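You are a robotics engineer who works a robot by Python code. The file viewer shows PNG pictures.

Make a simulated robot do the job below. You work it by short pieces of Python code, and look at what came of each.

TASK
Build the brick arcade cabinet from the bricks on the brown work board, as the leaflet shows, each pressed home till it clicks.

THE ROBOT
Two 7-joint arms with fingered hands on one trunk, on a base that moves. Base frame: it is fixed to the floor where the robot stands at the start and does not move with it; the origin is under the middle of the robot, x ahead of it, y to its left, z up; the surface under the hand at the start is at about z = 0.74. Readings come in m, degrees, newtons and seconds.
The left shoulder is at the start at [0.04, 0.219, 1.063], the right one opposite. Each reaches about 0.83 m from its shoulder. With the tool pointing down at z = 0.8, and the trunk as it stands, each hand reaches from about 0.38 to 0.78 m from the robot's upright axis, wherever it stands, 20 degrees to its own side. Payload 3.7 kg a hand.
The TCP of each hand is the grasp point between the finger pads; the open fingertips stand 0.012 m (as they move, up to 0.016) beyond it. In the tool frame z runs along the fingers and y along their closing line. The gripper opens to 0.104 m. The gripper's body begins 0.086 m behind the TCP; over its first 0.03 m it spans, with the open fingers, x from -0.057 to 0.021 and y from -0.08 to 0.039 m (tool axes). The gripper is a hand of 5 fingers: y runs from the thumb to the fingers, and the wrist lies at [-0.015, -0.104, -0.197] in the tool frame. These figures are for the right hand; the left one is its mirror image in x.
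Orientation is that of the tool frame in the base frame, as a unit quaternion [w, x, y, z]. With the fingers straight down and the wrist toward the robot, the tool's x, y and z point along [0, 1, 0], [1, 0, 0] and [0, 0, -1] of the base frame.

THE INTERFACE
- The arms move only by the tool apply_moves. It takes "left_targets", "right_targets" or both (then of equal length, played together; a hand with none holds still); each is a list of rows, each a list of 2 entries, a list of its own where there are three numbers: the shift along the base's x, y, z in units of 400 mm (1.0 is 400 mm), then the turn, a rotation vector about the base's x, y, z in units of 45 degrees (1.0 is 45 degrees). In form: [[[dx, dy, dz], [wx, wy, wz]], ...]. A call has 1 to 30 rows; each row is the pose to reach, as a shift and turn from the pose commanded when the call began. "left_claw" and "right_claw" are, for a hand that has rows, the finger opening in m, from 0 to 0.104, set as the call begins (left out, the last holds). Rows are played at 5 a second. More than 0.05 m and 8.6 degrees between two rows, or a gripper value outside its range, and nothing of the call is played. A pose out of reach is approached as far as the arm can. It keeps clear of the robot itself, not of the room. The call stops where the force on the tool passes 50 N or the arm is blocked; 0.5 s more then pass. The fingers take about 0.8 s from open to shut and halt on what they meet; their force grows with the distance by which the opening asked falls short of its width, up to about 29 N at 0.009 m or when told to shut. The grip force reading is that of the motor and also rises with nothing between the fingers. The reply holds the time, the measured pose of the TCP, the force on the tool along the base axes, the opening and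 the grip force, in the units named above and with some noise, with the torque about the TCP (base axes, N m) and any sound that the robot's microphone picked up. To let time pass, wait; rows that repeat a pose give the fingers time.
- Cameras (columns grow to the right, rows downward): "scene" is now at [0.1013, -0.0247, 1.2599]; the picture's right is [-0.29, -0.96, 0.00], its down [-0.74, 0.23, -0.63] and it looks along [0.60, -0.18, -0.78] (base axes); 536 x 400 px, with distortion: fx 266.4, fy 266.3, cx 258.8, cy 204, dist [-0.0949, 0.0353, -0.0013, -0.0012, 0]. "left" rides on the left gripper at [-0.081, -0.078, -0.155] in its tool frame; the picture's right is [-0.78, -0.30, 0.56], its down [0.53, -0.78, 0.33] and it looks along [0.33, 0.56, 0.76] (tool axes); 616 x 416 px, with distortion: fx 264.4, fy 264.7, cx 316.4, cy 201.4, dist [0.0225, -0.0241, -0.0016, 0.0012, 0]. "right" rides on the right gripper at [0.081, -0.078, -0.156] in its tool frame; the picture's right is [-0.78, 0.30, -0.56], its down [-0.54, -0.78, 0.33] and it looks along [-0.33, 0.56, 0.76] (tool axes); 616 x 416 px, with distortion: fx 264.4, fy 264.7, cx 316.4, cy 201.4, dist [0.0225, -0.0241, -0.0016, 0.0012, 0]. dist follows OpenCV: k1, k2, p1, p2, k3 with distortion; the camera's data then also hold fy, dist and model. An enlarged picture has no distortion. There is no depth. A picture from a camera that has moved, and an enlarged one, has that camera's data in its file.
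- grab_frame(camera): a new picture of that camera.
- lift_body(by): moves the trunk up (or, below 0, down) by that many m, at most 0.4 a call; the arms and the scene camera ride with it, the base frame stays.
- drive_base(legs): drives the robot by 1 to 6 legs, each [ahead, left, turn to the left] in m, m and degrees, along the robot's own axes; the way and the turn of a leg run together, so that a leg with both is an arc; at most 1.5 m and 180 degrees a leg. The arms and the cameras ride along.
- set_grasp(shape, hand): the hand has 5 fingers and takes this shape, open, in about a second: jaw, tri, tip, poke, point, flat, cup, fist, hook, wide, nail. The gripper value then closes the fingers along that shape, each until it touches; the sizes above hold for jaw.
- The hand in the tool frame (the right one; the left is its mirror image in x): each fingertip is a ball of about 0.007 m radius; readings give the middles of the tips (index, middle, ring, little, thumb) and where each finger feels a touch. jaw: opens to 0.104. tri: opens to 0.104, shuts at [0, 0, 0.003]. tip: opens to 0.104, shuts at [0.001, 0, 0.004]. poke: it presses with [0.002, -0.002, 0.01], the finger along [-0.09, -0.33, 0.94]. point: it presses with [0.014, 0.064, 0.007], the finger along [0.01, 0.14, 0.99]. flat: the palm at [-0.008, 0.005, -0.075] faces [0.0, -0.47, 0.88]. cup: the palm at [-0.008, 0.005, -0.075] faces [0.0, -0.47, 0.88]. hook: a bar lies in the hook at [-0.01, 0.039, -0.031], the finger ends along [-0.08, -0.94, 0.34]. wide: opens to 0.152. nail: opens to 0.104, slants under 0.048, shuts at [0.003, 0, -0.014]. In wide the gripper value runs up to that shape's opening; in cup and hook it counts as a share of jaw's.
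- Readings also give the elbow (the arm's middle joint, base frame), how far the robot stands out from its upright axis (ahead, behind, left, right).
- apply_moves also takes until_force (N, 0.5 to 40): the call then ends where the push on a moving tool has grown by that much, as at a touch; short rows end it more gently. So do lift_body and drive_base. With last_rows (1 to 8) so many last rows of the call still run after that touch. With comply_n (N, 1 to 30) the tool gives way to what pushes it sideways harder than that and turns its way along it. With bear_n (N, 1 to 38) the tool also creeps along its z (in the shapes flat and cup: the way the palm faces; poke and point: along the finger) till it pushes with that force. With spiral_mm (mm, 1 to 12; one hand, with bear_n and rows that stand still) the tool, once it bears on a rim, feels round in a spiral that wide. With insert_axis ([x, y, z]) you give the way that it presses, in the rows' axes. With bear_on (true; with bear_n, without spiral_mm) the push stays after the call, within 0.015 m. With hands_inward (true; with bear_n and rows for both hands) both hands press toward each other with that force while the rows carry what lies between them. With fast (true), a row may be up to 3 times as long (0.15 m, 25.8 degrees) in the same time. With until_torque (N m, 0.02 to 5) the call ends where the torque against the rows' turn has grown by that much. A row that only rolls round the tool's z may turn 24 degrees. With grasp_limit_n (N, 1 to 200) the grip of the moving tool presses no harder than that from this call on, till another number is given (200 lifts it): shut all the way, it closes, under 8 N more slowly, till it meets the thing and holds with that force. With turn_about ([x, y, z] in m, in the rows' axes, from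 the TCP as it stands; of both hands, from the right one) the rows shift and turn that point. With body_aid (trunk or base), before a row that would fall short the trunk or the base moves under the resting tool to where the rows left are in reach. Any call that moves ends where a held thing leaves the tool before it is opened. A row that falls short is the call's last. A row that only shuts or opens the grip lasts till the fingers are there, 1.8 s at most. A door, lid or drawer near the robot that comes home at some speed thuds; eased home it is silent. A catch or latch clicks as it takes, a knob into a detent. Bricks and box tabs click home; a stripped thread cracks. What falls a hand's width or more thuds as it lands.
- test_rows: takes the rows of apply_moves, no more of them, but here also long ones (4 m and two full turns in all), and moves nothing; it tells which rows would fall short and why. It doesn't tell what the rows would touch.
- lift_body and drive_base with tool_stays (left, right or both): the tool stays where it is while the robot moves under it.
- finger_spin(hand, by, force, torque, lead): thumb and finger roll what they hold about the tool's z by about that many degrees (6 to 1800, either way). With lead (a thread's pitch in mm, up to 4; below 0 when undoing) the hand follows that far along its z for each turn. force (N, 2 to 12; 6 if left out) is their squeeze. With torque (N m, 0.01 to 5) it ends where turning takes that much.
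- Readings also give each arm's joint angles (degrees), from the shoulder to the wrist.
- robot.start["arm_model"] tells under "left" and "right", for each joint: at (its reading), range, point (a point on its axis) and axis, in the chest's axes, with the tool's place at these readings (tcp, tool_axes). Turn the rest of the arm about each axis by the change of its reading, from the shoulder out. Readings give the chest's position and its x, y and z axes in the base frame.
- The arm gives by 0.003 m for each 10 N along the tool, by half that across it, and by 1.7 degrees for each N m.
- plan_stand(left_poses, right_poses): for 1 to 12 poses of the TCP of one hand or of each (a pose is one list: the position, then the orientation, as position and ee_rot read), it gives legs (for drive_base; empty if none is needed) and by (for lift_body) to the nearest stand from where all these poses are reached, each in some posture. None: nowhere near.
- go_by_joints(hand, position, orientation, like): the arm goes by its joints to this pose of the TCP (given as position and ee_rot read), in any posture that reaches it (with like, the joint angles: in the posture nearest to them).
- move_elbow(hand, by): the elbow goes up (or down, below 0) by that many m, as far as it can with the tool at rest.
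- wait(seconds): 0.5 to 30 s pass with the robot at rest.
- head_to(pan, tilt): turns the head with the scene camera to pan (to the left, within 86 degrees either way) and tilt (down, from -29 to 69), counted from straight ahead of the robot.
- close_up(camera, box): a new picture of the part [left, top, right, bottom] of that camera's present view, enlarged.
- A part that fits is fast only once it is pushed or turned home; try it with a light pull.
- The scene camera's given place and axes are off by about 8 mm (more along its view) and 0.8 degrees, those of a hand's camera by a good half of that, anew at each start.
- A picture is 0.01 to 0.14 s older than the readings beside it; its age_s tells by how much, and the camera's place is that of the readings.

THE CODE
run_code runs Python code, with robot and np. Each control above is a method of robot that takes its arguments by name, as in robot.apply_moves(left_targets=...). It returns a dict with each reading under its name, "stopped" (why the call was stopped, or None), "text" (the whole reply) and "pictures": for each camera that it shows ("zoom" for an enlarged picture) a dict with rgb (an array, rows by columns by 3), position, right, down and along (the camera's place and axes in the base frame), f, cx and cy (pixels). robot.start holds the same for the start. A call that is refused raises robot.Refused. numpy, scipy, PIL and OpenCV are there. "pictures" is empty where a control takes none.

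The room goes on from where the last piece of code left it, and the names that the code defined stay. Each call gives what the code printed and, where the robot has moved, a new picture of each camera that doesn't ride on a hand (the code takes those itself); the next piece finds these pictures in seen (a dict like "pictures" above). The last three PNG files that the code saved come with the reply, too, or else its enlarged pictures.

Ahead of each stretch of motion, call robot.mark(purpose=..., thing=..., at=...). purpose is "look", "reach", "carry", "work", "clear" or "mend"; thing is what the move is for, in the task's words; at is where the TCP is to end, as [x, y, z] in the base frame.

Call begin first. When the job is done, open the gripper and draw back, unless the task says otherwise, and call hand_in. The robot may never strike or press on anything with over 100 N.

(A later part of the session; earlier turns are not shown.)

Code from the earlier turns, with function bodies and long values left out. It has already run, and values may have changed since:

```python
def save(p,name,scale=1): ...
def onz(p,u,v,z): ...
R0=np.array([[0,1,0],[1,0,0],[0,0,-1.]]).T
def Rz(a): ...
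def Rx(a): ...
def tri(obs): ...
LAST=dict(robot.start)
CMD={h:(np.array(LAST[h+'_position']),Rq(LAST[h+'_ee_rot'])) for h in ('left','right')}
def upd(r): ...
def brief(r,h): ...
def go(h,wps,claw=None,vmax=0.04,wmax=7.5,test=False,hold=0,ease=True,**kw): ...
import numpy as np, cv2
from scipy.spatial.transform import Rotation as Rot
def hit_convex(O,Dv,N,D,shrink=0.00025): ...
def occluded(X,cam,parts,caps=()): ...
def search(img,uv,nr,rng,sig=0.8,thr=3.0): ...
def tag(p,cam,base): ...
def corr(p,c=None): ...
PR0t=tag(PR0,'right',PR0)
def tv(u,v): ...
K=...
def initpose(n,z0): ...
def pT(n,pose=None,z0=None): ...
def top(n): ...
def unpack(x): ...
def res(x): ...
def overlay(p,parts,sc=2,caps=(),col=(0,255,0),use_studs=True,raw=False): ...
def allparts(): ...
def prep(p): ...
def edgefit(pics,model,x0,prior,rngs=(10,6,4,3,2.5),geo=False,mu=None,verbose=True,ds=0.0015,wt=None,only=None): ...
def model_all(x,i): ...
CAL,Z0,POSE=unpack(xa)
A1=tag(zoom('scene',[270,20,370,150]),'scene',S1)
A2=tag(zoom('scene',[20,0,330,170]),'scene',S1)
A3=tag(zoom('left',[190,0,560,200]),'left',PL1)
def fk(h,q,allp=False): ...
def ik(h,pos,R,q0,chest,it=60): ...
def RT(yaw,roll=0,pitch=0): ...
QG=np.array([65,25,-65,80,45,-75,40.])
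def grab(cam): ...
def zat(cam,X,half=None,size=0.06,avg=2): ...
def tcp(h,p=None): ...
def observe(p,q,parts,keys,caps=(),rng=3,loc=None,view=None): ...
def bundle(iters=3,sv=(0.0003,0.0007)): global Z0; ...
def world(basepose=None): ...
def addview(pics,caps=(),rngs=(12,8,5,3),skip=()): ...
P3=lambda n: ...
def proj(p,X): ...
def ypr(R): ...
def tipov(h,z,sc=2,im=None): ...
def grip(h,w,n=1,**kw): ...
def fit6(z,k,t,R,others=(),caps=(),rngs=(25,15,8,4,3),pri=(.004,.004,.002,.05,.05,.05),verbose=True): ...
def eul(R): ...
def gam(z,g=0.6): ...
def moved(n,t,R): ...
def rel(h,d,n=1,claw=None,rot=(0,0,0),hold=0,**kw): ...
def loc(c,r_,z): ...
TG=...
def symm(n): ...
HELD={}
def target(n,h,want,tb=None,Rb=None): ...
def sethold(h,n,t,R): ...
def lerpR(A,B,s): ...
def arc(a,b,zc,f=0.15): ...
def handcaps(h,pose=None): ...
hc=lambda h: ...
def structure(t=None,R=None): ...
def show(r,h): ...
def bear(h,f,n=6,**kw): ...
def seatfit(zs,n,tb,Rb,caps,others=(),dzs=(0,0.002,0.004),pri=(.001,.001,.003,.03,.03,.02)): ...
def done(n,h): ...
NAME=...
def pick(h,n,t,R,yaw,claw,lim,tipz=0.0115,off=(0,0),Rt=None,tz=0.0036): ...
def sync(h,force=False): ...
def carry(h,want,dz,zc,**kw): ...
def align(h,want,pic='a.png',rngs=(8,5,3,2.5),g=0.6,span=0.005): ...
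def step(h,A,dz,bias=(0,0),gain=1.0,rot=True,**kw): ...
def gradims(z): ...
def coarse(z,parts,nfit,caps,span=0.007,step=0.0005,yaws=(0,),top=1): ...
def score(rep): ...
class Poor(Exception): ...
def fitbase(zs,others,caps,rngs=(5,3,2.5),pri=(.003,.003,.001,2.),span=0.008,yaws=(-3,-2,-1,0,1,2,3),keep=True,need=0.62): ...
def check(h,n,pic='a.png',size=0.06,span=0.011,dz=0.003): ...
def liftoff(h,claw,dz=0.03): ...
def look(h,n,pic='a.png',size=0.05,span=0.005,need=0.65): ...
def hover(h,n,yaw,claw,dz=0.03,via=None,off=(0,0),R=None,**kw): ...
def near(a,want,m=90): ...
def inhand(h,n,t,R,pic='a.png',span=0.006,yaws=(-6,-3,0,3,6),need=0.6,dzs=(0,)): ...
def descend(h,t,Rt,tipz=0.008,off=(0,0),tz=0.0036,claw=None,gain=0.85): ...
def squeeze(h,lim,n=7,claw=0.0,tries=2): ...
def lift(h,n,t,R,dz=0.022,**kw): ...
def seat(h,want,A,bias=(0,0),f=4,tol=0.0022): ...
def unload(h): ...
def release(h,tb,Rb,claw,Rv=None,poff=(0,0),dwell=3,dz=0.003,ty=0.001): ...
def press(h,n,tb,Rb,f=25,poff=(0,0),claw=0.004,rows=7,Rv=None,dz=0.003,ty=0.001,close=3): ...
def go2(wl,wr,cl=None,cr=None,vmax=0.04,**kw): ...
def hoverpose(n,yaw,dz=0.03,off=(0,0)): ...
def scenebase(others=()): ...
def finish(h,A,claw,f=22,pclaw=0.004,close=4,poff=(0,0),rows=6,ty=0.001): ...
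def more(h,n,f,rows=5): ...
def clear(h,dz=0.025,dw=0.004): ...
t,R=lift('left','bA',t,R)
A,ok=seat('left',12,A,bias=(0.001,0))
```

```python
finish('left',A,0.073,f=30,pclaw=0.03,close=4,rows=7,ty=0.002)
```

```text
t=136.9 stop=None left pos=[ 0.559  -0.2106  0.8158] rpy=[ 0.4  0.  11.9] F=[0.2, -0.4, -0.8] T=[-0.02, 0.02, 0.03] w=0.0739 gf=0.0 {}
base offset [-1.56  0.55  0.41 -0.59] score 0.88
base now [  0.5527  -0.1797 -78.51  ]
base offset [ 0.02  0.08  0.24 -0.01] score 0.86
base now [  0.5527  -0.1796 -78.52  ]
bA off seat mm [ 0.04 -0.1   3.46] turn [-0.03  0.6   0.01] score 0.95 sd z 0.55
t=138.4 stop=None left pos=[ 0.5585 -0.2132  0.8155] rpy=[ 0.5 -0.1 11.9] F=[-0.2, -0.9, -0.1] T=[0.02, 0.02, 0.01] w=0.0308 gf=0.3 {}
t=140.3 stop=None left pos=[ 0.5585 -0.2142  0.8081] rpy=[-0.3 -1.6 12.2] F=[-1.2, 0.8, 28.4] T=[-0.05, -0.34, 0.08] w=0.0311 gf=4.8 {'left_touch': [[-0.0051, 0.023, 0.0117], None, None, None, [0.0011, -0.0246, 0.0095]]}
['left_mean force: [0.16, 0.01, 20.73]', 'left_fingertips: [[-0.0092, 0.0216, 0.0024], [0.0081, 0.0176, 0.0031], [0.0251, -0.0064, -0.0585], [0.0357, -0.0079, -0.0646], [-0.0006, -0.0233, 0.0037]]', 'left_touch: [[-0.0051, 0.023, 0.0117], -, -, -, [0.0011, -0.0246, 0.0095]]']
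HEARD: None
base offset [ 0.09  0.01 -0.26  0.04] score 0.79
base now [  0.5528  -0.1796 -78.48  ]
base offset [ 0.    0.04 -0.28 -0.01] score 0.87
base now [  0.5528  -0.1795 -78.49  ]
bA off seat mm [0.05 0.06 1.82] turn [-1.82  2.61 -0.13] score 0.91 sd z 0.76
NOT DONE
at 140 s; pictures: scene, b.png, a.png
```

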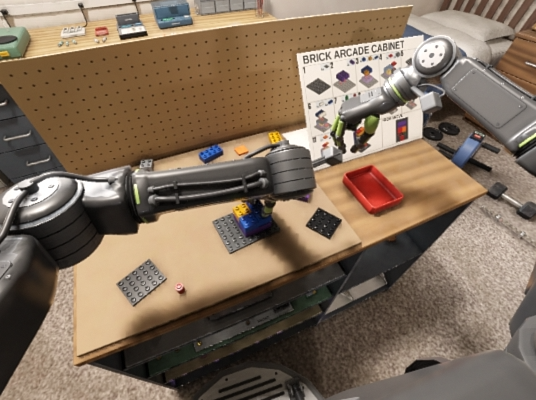

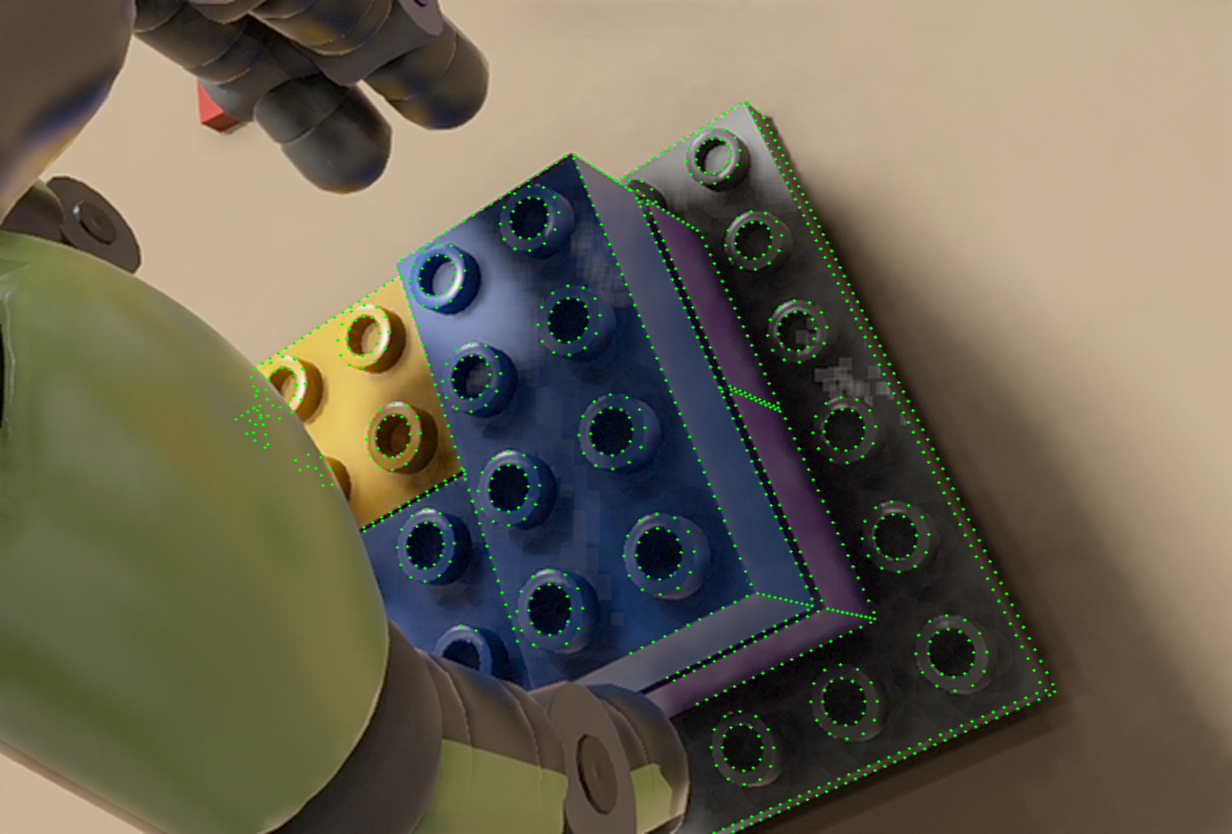

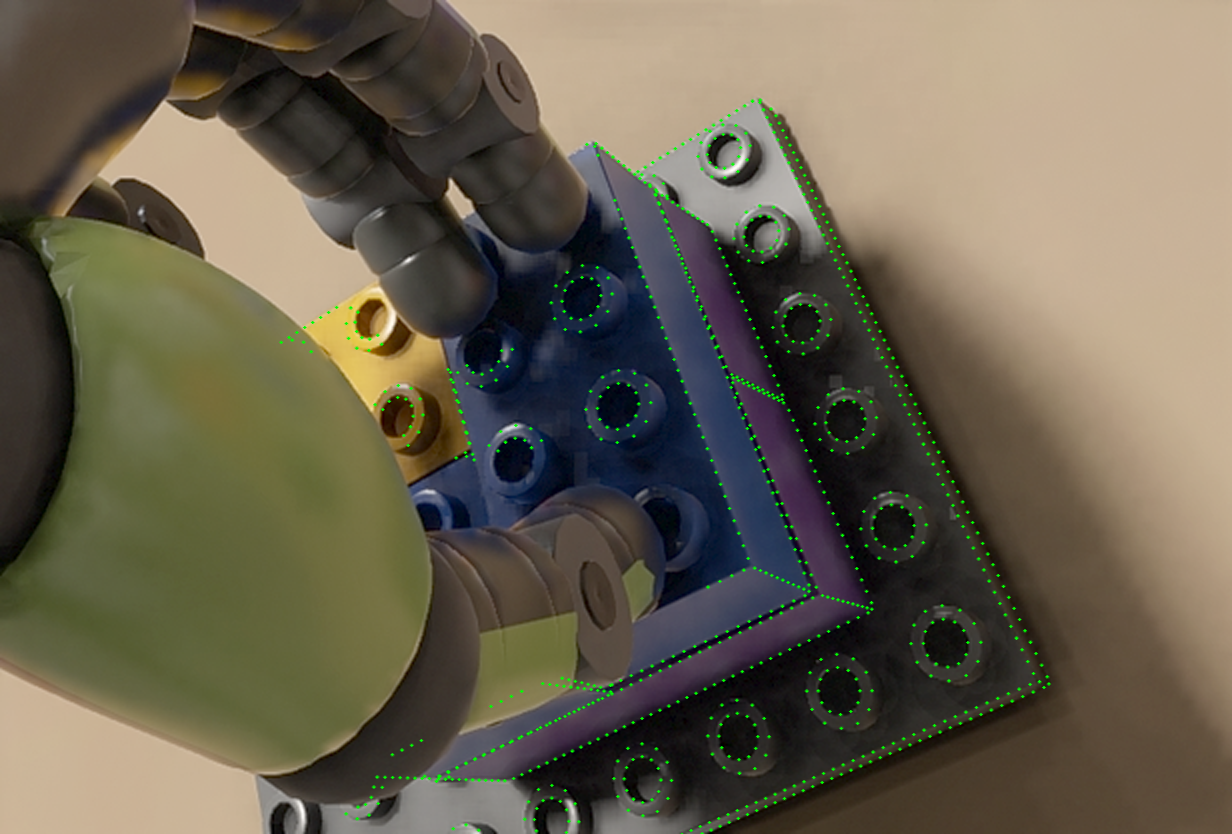

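```python
def more(h,n,f,rows=5,rot=(0,0,0)):
    rot=np.array(rot,float);rw=[[[0,0,0],list(map(float,rot*min(1,(i+1)/3)/45))] for i in range(rows)]
    r=upd(robot.apply_moves(**{h+'_targets':rw},bear_n=f));brief(r,h);show(r,h)
    sync(h);CMD[h]=(np.r_[CMD[h][0][:2],tcp(h)[0][2]-0.0005*r[h+'_force'][2]],Rot.from_rotvec(np.radians(rot)).as_matrix()@CMD[h][1]);print('HEARD:',r.get('heard'))
    tb,Rb,t,R=check(h,n,dz=0);e=Rb.T@(t-(tb+Rb@TG[n][0]))
    ok=r.get('heard')=='click' and abs(e[2])<0.0012
    if ok: done(n,h)
    print('DONE' if ok else 'NOT DONE');return ok
more('left','bA',36,rows=6,rot=Rz(12)@np.array([-2.5,-2.0,0]))
```

```text
t=142.0 stop=None left pos=[ 0.5575 -0.2148  0.8066] rpy=[-3.  -3.2 12.1] F=[-3.7, 2.3, 34.5] T=[-0.05, -0.15, 0.07] w=0.0317 gf=8.4 {'left_touch': [[-0.0046, 0.022, 0.0099], [0.0086, 0.0141, 0.0087], None, None, [0.0021, -0.0242, 0.0084]]}
['left_mean force: [-3.23, 1.97, 34.56]', 'left_fingertips: [[-0.0089, 0.0213, 0.0033], [0.0085, 0.0171, 0.0015], [0.0261, -0.0053, -0.0654], [0.0376, -0.0053, -0.0704], [0.0006, -0.0225, 0.0016]]', 'left_touch: [[-0.0046, 0.022, 0.0099], [0.0086, 0.0141, 0.0087], -, -, [0.0021, -0.0242, 0.0084]]']
HEARD: None
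base offset [ 1.17 -0.96  0.69  0.05] score 0.79
base now [  0.554   -0.1805 -78.44  ]
base offset [-0.03  0.07  0.69  0.01] score 0.86
base now [  0.554   -0.1804 -78.43  ]
bA off seat mm [ 0.44 -0.24  0.84] turn [-0.37  2.1  -0.05] score 0.79 sd z 0.87
NOT DONE
at 142 s; pictures: scene, a.png
```

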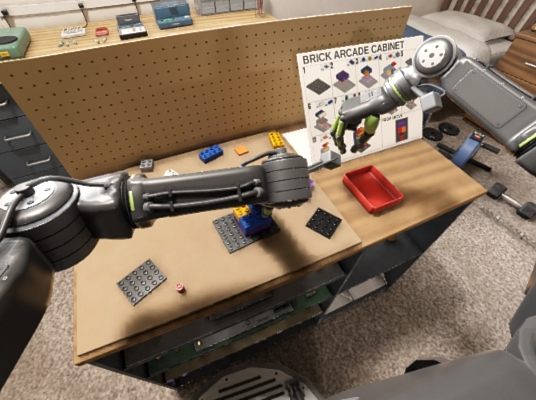

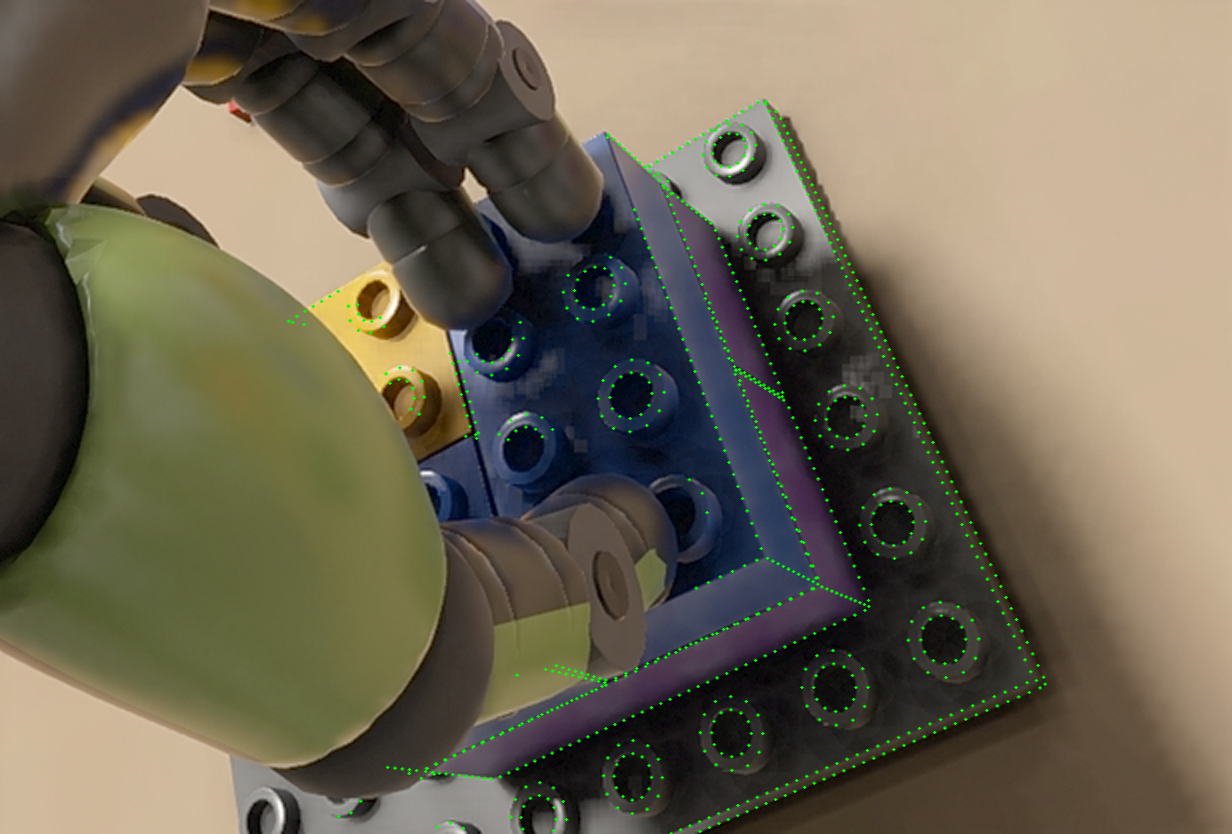

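```python
more('left','bA',37,rows=6,rot=Rz(12)@np.array([-6.0,0,0]))
```

```text
t=143.3 stop=None left pos=[ 0.5559 -0.2138  0.8046] rpy=[-8.5 -2.2 12. ] F=[-3.8, 2.2, 37.5] T=[0.25, 0.3, -0.04] w=0.0333 gf=5.3 {'left_touch': [None, [0.0109, 0.0201, 0.0078], None, None, [0.0057, -0.0235, 0.0093]], 'heard': 'click'}
['left_mean force: [-4.56, 3.32, 36.69]', 'left_fingertips: [[-0.0079, 0.0185, 0.0023], [0.0088, 0.0187, 0.0007], [0.0241, -0.0052, -0.062], [0.0356, -0.0071, -0.0665], [0.0025, -0.0217, 0.0022]]', 'left_touch: [-, [0.0109, 0.0201, 0.0078], -, -, [0.0057, -0.0235, 0.0093]]', 'heard: click']
HEARD: click
base offset [-1.66  0.66 -0.9  -0.07] score 0.85
base now [  0.5523  -0.1798 -78.5   ]
base offset [-0.02  0.03 -0.81 -0.01] score 0.82
base now [  0.5523  -0.1797 -78.51  ]
bA off seat mm [ 0.23 -0.1  -0.02] turn [ 0.01 -0.27  0.05] score 0.88 sd z 0.87
DONE
at 143 s; pictures: scene, a.png
```

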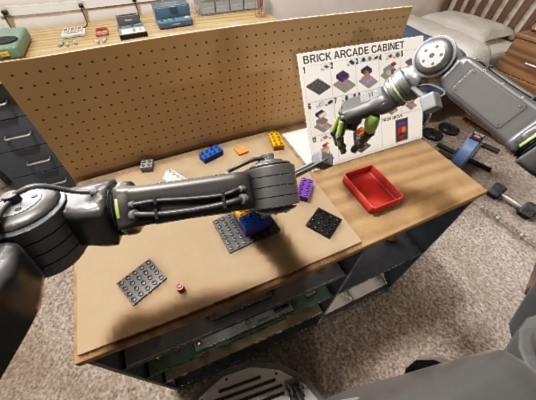

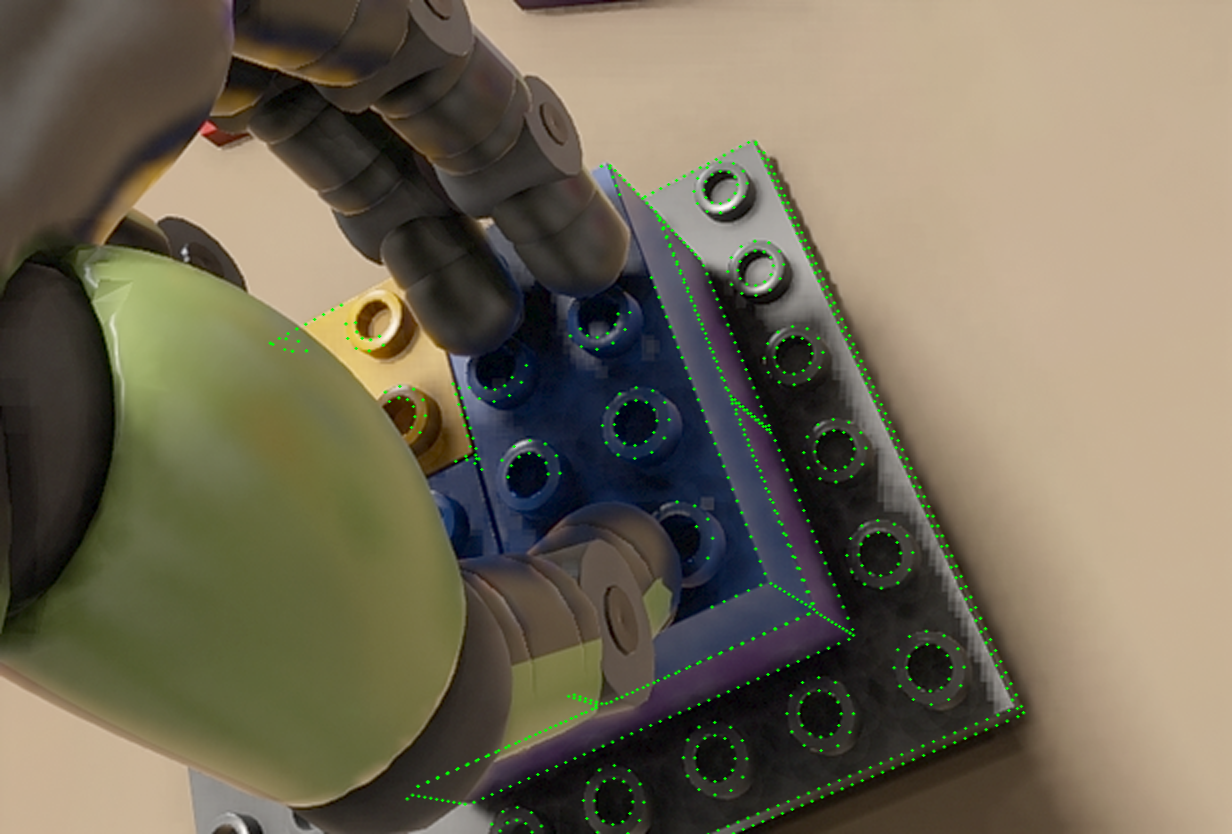

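```python
a1,a2,a3=corr(A1),corr(A2),corr(A3);r0=corr(PR0t)
print('peg holes',tri([(a2,123/2,186/2),(a3,123/2,359/2)]),tri([(a2,302/2,506/2),(a3,445/2,628/2)]),'top',tri([(a2,57/2,148/2),(a3,37/2,362/2)]))
zt=tri([(a2,57/2,148/2),(a3,37/2,362/2)])[2];print(onz(a2,1060/2,30/2,zt),onz(r0,1207/2,345/2,zt),POSE['g2'])
def RTL(yaw,lean): return Rz(yaw)@Rx(-lean)@R0     # lean>0: the hand leans to its left (+y at yaw 0)
tb,Rb=pT('base');gs=tb+Rb@TG['g2'][0]
for off in ([0.10,-0.07,0],[0.13,-0.07,0],[0.15,-0.07,0],[0.13,-0.03,0],[0.10,-0.07,-0.1]):
    ch=np.array([0.003,-0.001,1.062])+off;print(off)
    for lean in (30,40):
        for nm,pos,yaw in (('pick',[*POSE['g2'][:2],0.765],80),('place',gs+[0,0,0.015],11.5),('over',gs+[0,0,0.07],11.5)):
            q,ep,er,mg,el=ik('right',pos,RTL(yaw,lean),QG,ch);print('  ',lean,nm,f"err {ep*1000:.0f} {er:.0f} mg {mg:.0f} q {np.round(q).astype(int)} el {np.round(el,2)}")
grab('scene');p,Rr=tcp('right',grab('right'));z=gam(zat('scene',p+[0,0,0.05],size=0.09,avg=2),0.7);save(tipov('right',z),'a.png')
```

```text
peg holes [0.84603931 0.21066413 1.0363436 ] [0.84457416 0.21056397 0.78601479] top [0.83582189 0.23072418 1.06283191]
[ 0.89707403 -0.48415301  1.06283191] [ 0.94335935 -0.80705789  1.06283191] [ 8.24675579e-01  2.94980201e-02 -9.97168640e+01]
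[0.1, -0.07, 0]
   30 pick err 38 1 mg 0 q [ 76 -21 -68   2  90 -38 -83] el [ 0.42 -0.16  1.  ]
   30 place err 0 0 mg 22 q [  95   11 -117  112   47  -93   88] el [ 0.46 -0.33  1.08]
   30 over err 0 0 mg 25 q [ 106   10 -117  115   57  -90   87] el [ 0.45 -0.33  1.14]
   40 pick err 4 0 mg 4 q [ 75 -19 -76   9  89 -28 -80] el [ 0.43 -0.17  0.99]
   40 place err 0 0 mg 18 q [  97    2 -123  107   52  -97   88] el [ 0.46 -0.28  1.09]
   40 over err 0 0 mg 21 q [ 108    2 -121  111   61  -94   87] el [ 0.45 -0.28  1.15]
[0.13, -0.07, 0]
   30 pick err 0 0 mg 8 q [ 76 -15 -76  17  87 -38 -69] el [ 0.47 -0.19  0.99]
   30 place err 0 0 mg 21 q [  98    8 -120  117   51  -94   95] el [ 0.49 -0.32  1.1 ]
   30 over err 0 0 mg 24 q [ 109    8 -119  120   60  -91   94] el [ 0.47 -0.32  1.16]
   40 pick err 0 0 mg 18 q [ 73  -5 -85  39  67 -29 -45] el [ 0.47 -0.24  0.98]
   40 place err 0 0 mg 17 q [ 100   -1 -125  112   56  -98   94] el [ 0.49 -0.27  1.11]
   40 over err 0 0 mg 20 q [ 111   -1 -122  116   64  -95   93] el [ 0.47 -0.27  1.17]
[0.15, -0.07, 0]
   30 pick err 0 0 mg 17 q [ 74  -6 -80  37  77 -38 -51] el [ 0.49 -0.24  0.98]
   30 place err 0 0 mg 21 q [ 100    6 -122  120   52  -94  100] el [ 0.51 -0.3   1.11]
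   30 over err 0 0 mg 21 q [ 111    6 -120  123   62  -91   99] el [ 0.49 -0.3   1.17]
   40 pick err 0 0 mg 22 q [ 73  -1 -86  49  57 -32 -33] el [ 0.49 -0.26  0.97]
   40 place err 0 0 mg 17 q [ 101   -3 -126  115   58  -98   99] el [ 0.5  -0.26  1.11]
   40 over err 0 0 mg 20 q [ 112   -3 -123  119   67  -95   97] el [ 0.49 -0.26  1.17]
[0.13, -0.03, 0]
   30 pick err 0 0 mg 20 q [ 74  -3 -77  34  82 -39 -61] el [ 0.48 -0.21  0.98]
   30 place err 0 0 mg 20 q [  97   16 -121  122   45  -95   93] el [ 0.48 -0.32  1.09]
   30 over err 0 0 mg 18 q [ 109   16 -120  126   56  -91   92] el [ 0.47 -0.32  1.15]
   40 pick err 0 0 mg 26 q [ 73   3 -84  48  65 -30 -43] el [ 0.48 -0.24  0.97]
   40 place err 0 0 mg 17 q [ 100    6 -127  118   51  -98   94] el [ 0.49 -0.27  1.11]
   40 over err 0 0 mg 20 q [ 111    6 -125  122   60  -95   93] el [ 0.47 -0.27  1.17]
[0.1, -0.07, -0.1]
   30 pick err 20 0 mg 0 q [ 87 -21 -66   2  88 -47 -77] el [ 0.43 -0.16  0.95]
   30 place err 0 0 mg 26 q [ 114   11 -116  116   65  -89   85] el [ 0.43 -0.33  1.08]
   30 over err 0 0 mg 28 q [ 123   12 -113  115   73  -87   80] el [ 0.41 -0.34  1.13]
   40 pick err 0 0 mg 13 q [ 83 -10 -79  28  79 -38 -58] el [ 0.45 -0.22  0.93]
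   40 place err 0 0 mg 22 q [ 116    3 -120  112   68  -93   84] el [ 0.43 -0.29  1.09]
   40 over err 0 0 mg 24 q [ 125    4 -117  112   75  -91   79] el [ 0.41 -0.29  1.14]
at 143 s; pictures: a.png
```

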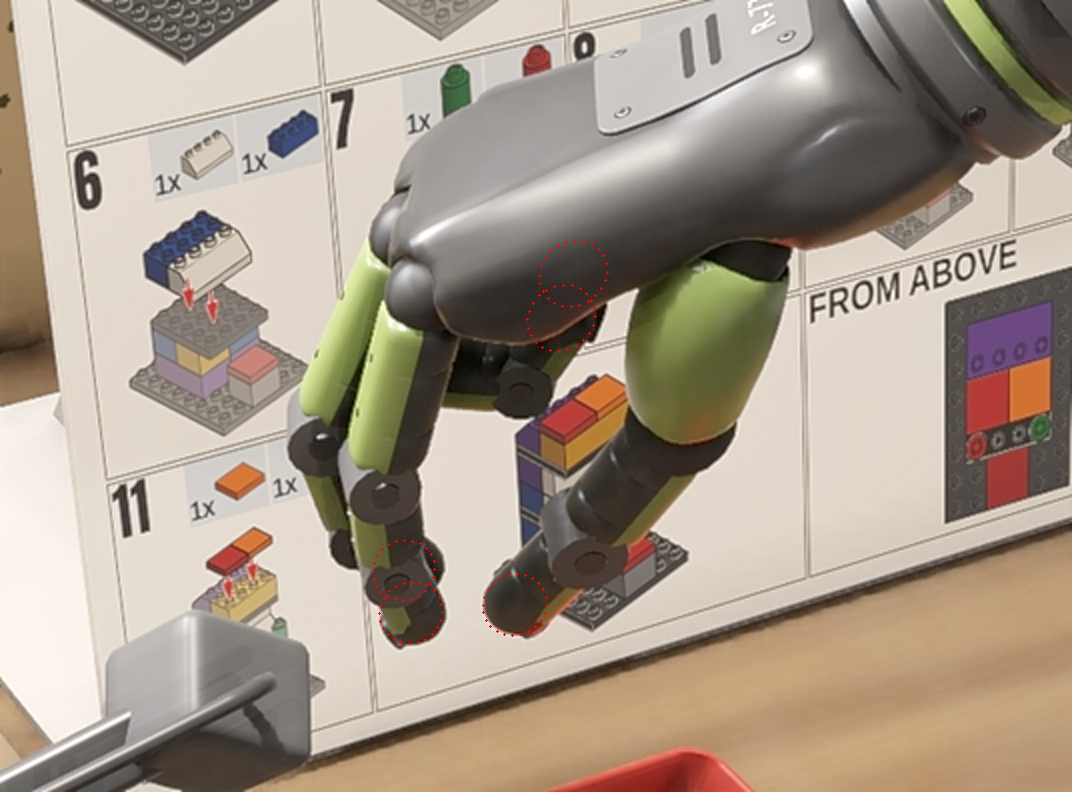

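```python
ch=np.array([0.003,-0.001,1.062])+[0.13,-0.05,0]
for h,n,R_ in (('right','g2',RTL(80,35)),('left','p45',RT(-60)),('left','p45',RT(30)),('left','rR',RT(-50)),('right','rR',RT(60)),('right','p44',RT(37)),('right','pA',RT(-37)),('right','y4',RT(-5))):
    q,ep,er,mg,el=ik(h,[*POSE[n][:2],0.762],R_,QG,ch);print(h,n,f"err {ep*1000:.0f} {er:.0f} mg {mg:.0f} q {np.round(q).astype(int)} el {np.round(el,2)}")
WL=(np.array([0.52,0.24,0.89]),RT(-30))
w=liftoff('left',None,0.035);w=[w[0],(w[1][0],RT(12)),(np.array([0.54,-0.05,0.88]),RT(-5)),WL]
r=go('left',w,claw=LAST['left_grip_width']+0.004);assert r['stopped'] is None
robot.mark(purpose='reach',thing=NAME['g2'],at=[0.825,0.03,0.763])
r=upd(robot.drive_base(legs=[[0.03,0.02,0]]));print(r['stopped'],r['robot x, y, heading'])
r=upd(robot.set_grasp(shape='tip',hand='right'));print(r['right_fingertips'],r['right_grip_width'])
sync('left',True);sync('right',True);zs,st=scenebase()
```

```text
right g2 err 0 0 mg 19 q [ 73  -4 -81  37  75 -34 -54] el [ 0.47 -0.23  0.98]
left p45 err 0 0 mg 13 q [ 50  57 -69 131  60 -58  11] el [0.32 0.42 0.95]
left p45 err 0 0 mg 11 q [  96   22 -120  133   53  -97  146] el [0.47 0.27 1.08]
left rR err 0 0 mg 6 q [ 53  41 -78 138  37 -73  43] el [0.38 0.36 0.92]
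right rR err 0 0 mg 15 q [ 58  29 -82 129  41 -71  38] el [ 0.42 -0.4   0.91]
right p44 err 0 0 mg 20 q [ 40  88 -61 124  76 -37   1] el [ 0.2  -0.59  1.05]
right pA err 0 0 mg 26 q [ 61  58 -75 115  35 -89  93] el [ 0.33 -0.53  0.98]
right y4 err 0 0 mg 53 q [ 67  33 -61  55  50 -57  27] el [ 0.43 -0.43  0.96]
t=147.3 stop=None left pos=[0.52   0.2388 0.8872] rpy=[  0.2  -0.1 -29.8] F=[-0.7, -0.5, -0.9] T=[0.0, -0.02, -0.01] w=0.0375 gf=0.1 {}
None [0.1335, -0.0466, 0.4]
[[0.0003, 0.0579, 0.0023], [-0.0092, -0.0052, -0.0441], [-0.0258, -0.0067, -0.0564], [-0.0357, -0.008, -0.0616], [0.0006, -0.059, 0.0026]] 0.1017
base offset [ 0.92 -1.64  0.07  0.62] score 0.94
base now [  0.5532  -0.1814 -77.89  ]
at 150 s; pictures: scene, 670_zoom.png, 671_zoom.png
```

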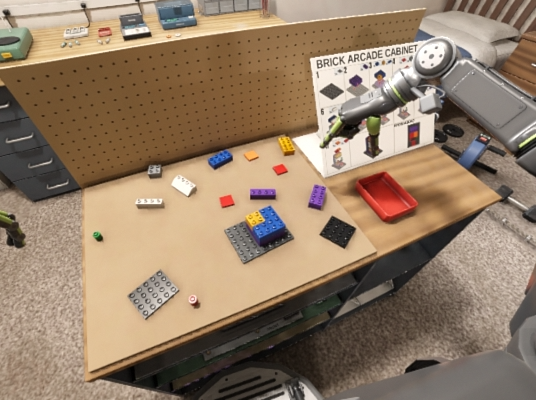

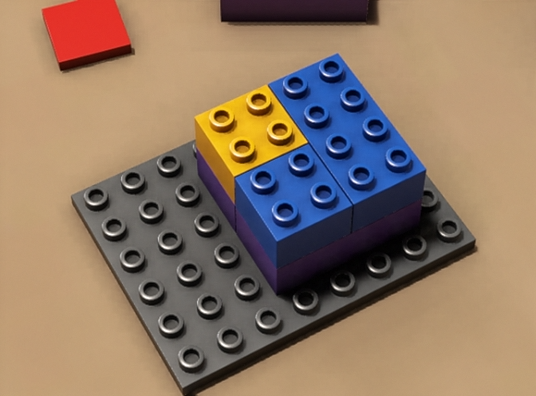

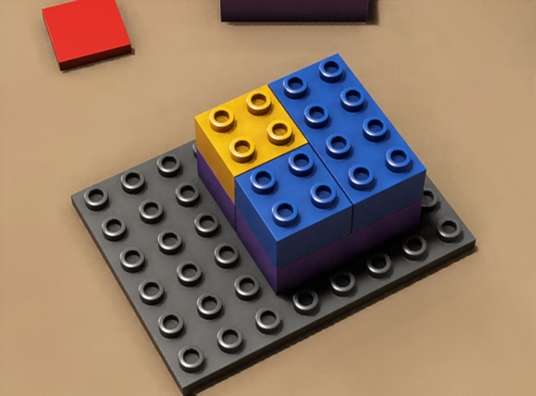

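```python
Rg=RTL(near(POSE['g2'][2],80),35);print(np.round(Rg,2))
g=np.r_[POSE['g2'][:2],Z0+0.009];hv=g+[-0.014,0.002,0.034]
w=[(np.array([0.67,-0.25,0.88]),RTL(68,12)),(np.array([0.76,-0.03,0.83]),RTL(78,32)),(hv,Rg)]
r=go('right',w,test=True)
if 'every row' in r['text']:
    robot.mark(purpose='reach',thing=NAME['g2'],at=[float(a) for a in g])
    r=go('right',w,claw=0.043);print(r['right_fingertips'],r['right_joint angles'])
    rf=sync('right');print(np.round((tcp('right')[0]-hv)*1000,1))
    t,R=look('right','g2',size=0.06)
    grab('scene');save(gam(zat('scene',hv+[-0.03,0,0.03],size=0.1,avg=2),0.7),'b.png',2)
```

```text
[[-0.81  0.17  0.57]
 [ 0.14  0.99 -0.1 ]
 [-0.57  0.   -0.82]]
every row is in reach
right fingertips at the last pose, as now bent (base frame): [[0.822, 0.087, 0.792], [0.793, 0.028, 0.835], [0.799, 0.025, 0.854], [0.805, 0.023, 0.864], [0.803, -0.028, 0.792]]
t=153.8 stop=None right pos=[0.8123 0.029  0.7947] rpy=[-35.2   0.1  80.4] F=[0.2, 0.1, -0.6] T=[-0.02, 0.0, 0.01] w=0.0436 gf=0.1 {}
[[0.0002, 0.0293, 0.0039], [-0.0094, -0.004, -0.0472], [-0.0252, -0.0072, -0.0548], [-0.0367, -0.0079, -0.0613], [0.0003, -0.0303, 0.0024]] [71.5, 1.2, -73.1, 49.2, 62.5, -40.5, -45.6]
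[ 1.2 -3.  -0.9]
g2 seen off [-3.58 -0.44 -0.45  0.08] score 0.87
at 154 s; pictures: scene, a.png, b.png
```

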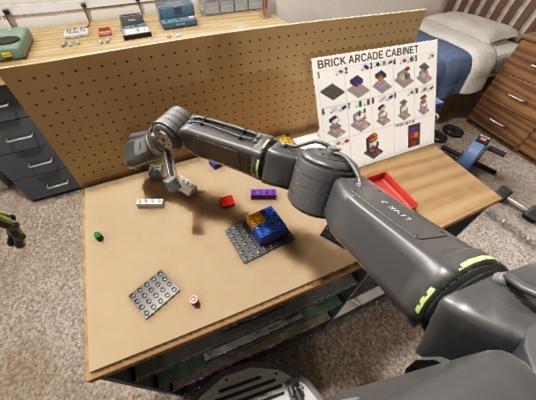

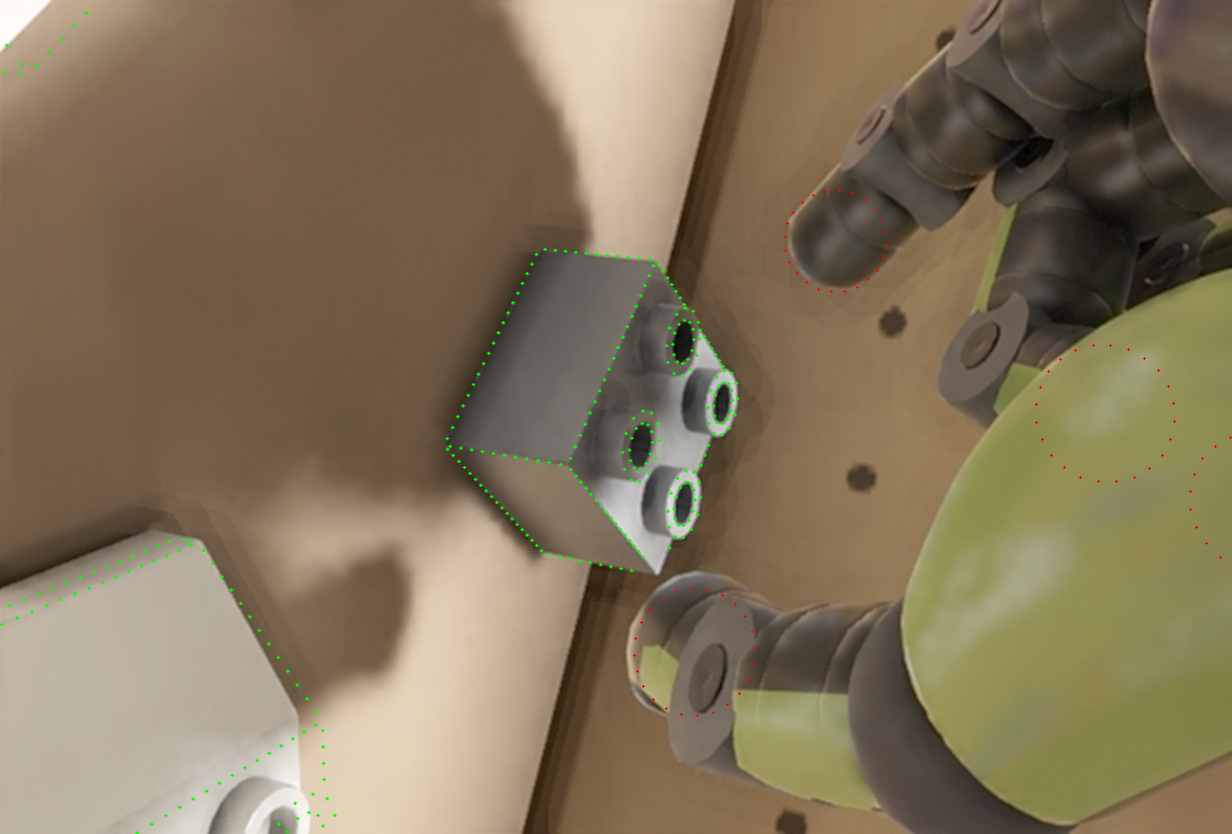

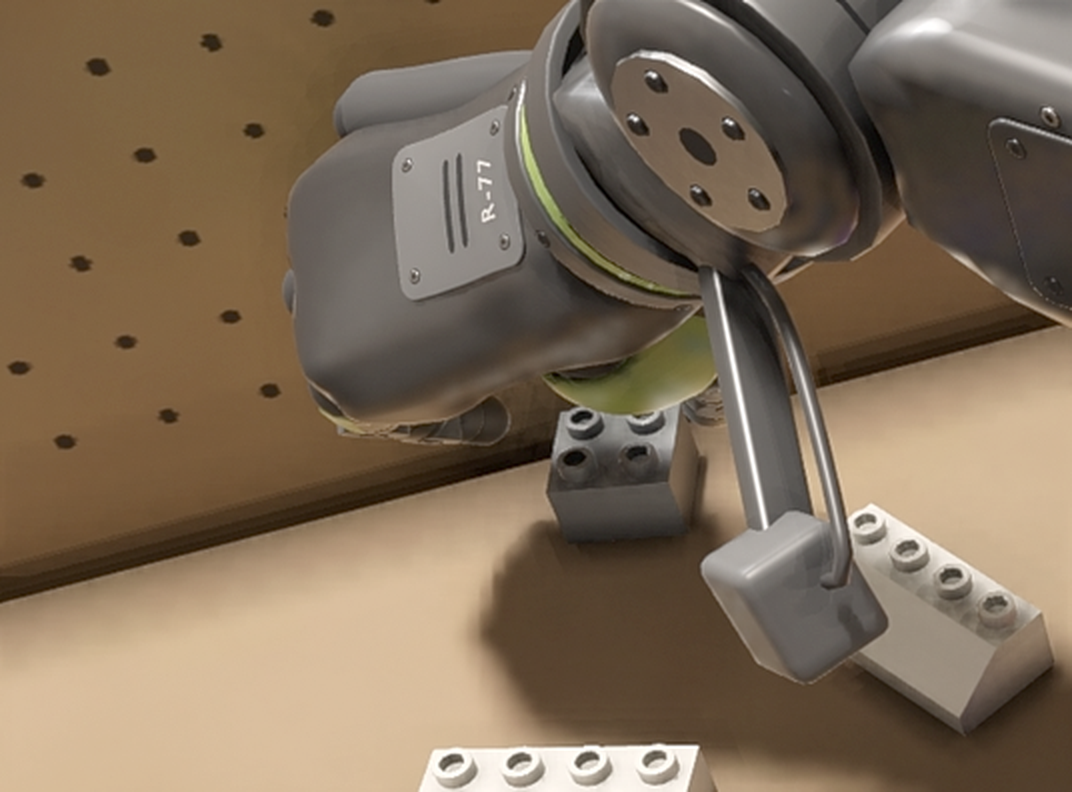

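```python
t=t+[0.001,0,0]
descend('right',t,RTL(near(eul(R)[2],80),35),tipz=0.0088,tz=0.003)
r=squeeze('right',8,n=8)
t,R=lift('right','g2',t,R)
```

```text
t=155.2 stop=None right pos=[0.8177 0.0306 0.7629] rpy=[-35.2   0.   80.2] F=[0.3, -0.6, -0.4] T=[0.0, -0.03, -0.03] w=0.0436 gf=0.1 {}
err [-1.8  0.6 -0.3]
t=157.4 stop=None right pos=[0.8175 0.0308 0.7632] rpy=[-35.2   0.   80.2] F=[-0.8, 0.3, 0.2] T=[0.01, 0.0, -0.03] w=0.0275 gf=7.8 {'right_touch': [[0.0004, 0.015, 0.0038], None, None, None, [-0.0002, -0.0167, 0.0029]]}
['right_mean force: [0.05, 0.01, -0.02]', 'right_fingertips: [[-0.0006, 0.0191, 0.0028], [-0.009, -0.0028, -0.0585], [-0.0252, -0.0055, -0.0656], [-0.0358, -0.0062, -0.0705], [-0.0004, -0.0219, 0.0026]]', 'right_touch: [[0.0004, 0.015, 0.0038], -, -, -, [-0.0002, -0.0167, 0.0029]]']
t=158.7 stop=None right pos=[0.819  0.0302 0.7834] rpy=[-35.2  -0.   80.5] F=[0.1, 0.4, -0.5] T=[0.0, 0.01, -0.02] w=0.0275 gf=7.9 {'right_touch': [[-0.0007, 0.015, 0.0042], None, None, None, [-0.0001, -0.0172, 0.0024]]}
['right_fingertips: [[-0.0006, 0.0191, 0.0028], [-0.009, -0.0028, -0.0585], [-0.0249, -0.0051, -0.0656], [-0.0366, -0.0064, -0.0705], [-0.0004, -0.0219, 0.0026]]', 'right_touch: [[-0.0007, 0.015, 0.0042], -, -, -, [-0.0001, -0.0172, 0.0024]]']
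score 0.93
in hand g2 [ 2.3 -0.7 11.6] [-34.85   1.14 179.79]
at 159 s; pictures: scene, a.png
```

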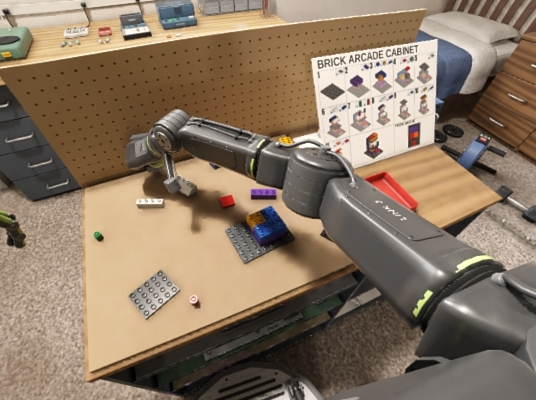

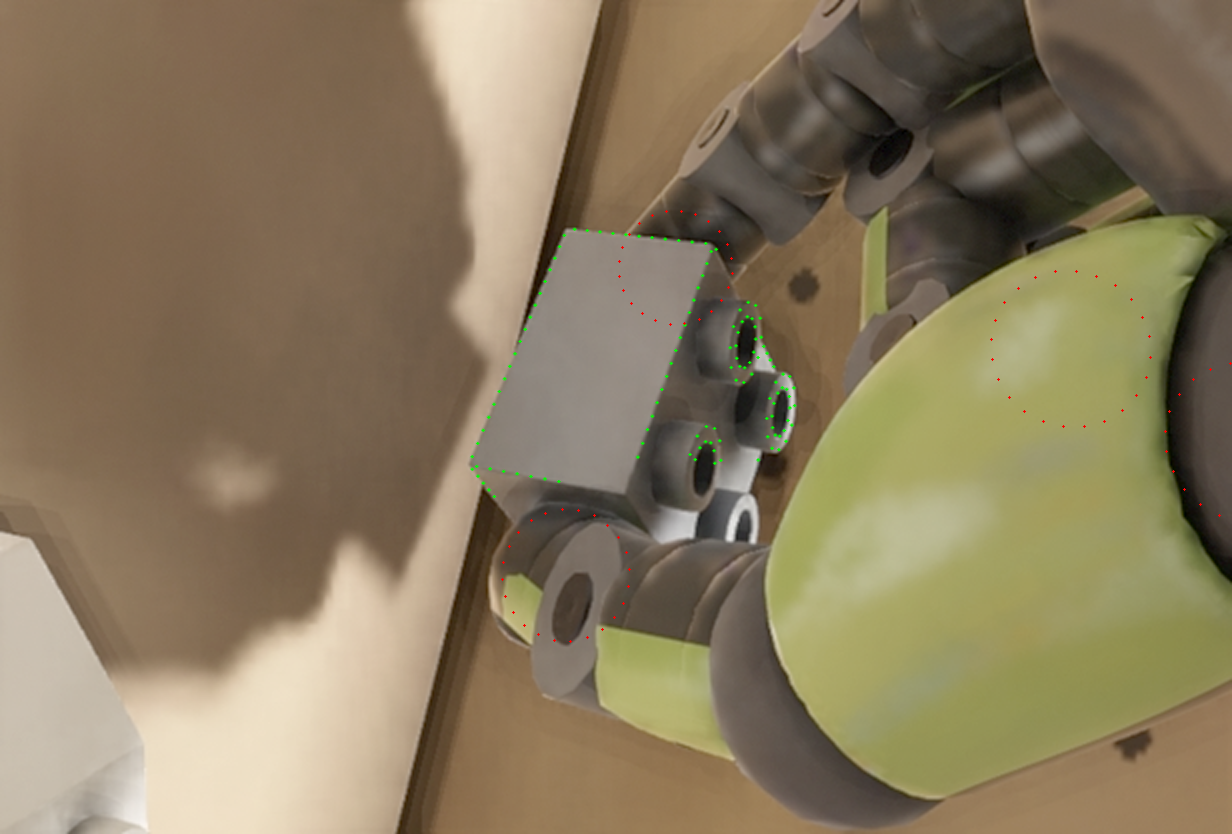

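```python
carry('right',12,0.012,0.82)
A=align('right',12)
def sceneview(h,A,pic='b.png'):
    n=HELD[h][0];grab('scene');zs=gam(zat('scene',A['t']+[0,0,0.005],size=0.06,avg=3));k=K[n]
    st=fitbase([zs],[(k,A['t'],A['R'])],A['caps'],pri=(.003,.003,.001,2),span=0.003,yaws=(0,),keep=False,need=0.3)
    tb,Rb=st[0][1:];t0=A['t']+tb-A['tb'];t,R,sd=fit6(zs,k,t0,A['R'],others=st,caps=A['caps'],rngs=(6,4,3,2.5),pri=(.002,.002,.001,.02,.02,.02 if k[0]!='round' else 1e-4))
    print('scene: off seat',np.round(Rb.T@(t-tb-Rb@TG[n][0])*1000,2),eul(R@A['Rp'].T),'sd',np.round(sd[:3]*1000,2))
    save(overlay(zs,st+[(k,t,R)],2,A['caps']),pic)
sceneview('right',A)
```

```text
t=161.6 stop=None right pos=[ 0.5414 -0.1273  0.7825] rpy=[-34.6   1.   11.5] F=[-0.5, 0.4, -0.3] T=[-0.01, 0.0, 0.01] w=0.0275 gf=8.0 {'right_touch': [[0.0, 0.0151, 0.0042], None, None, None, [-0.0009, -0.0164, 0.0027]]}
err [-1.1  1.4  1.9] [[-0.0002, 0.0202, 0.0035], [-0.009, -0.0028, -0.0585]] [-0.0009, -0.0206, 0.0027]
fit: [(0, 125, 0.35, 0.94)]
in hand g2 [ 2.5 -0.9 11. ] [ -34.66    0.79 -179.29]
base offset [-0.89  2.15 -0.15  0.13] score 0.83
base now [  0.5523  -0.1792 -77.76  ]
part off seat (plate axes, mm) [ 0.13 -0.46 14.47] turn [-0.16  0.82  0.35] sd [0.77 0.86 0.51] [0.69 0.73 0.86]
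base offset [ 0.74 -2.01  0.47 -0.08] score 0.37
fit: [(0, 155, 1.28, 0.22)]
scene: off seat [-0.36 -0.77 14.39] [-0.19  0.87  0.52] sd [0.71 0.44 0.95]
at 162 s; pictures: scene, a.png, b.png
```

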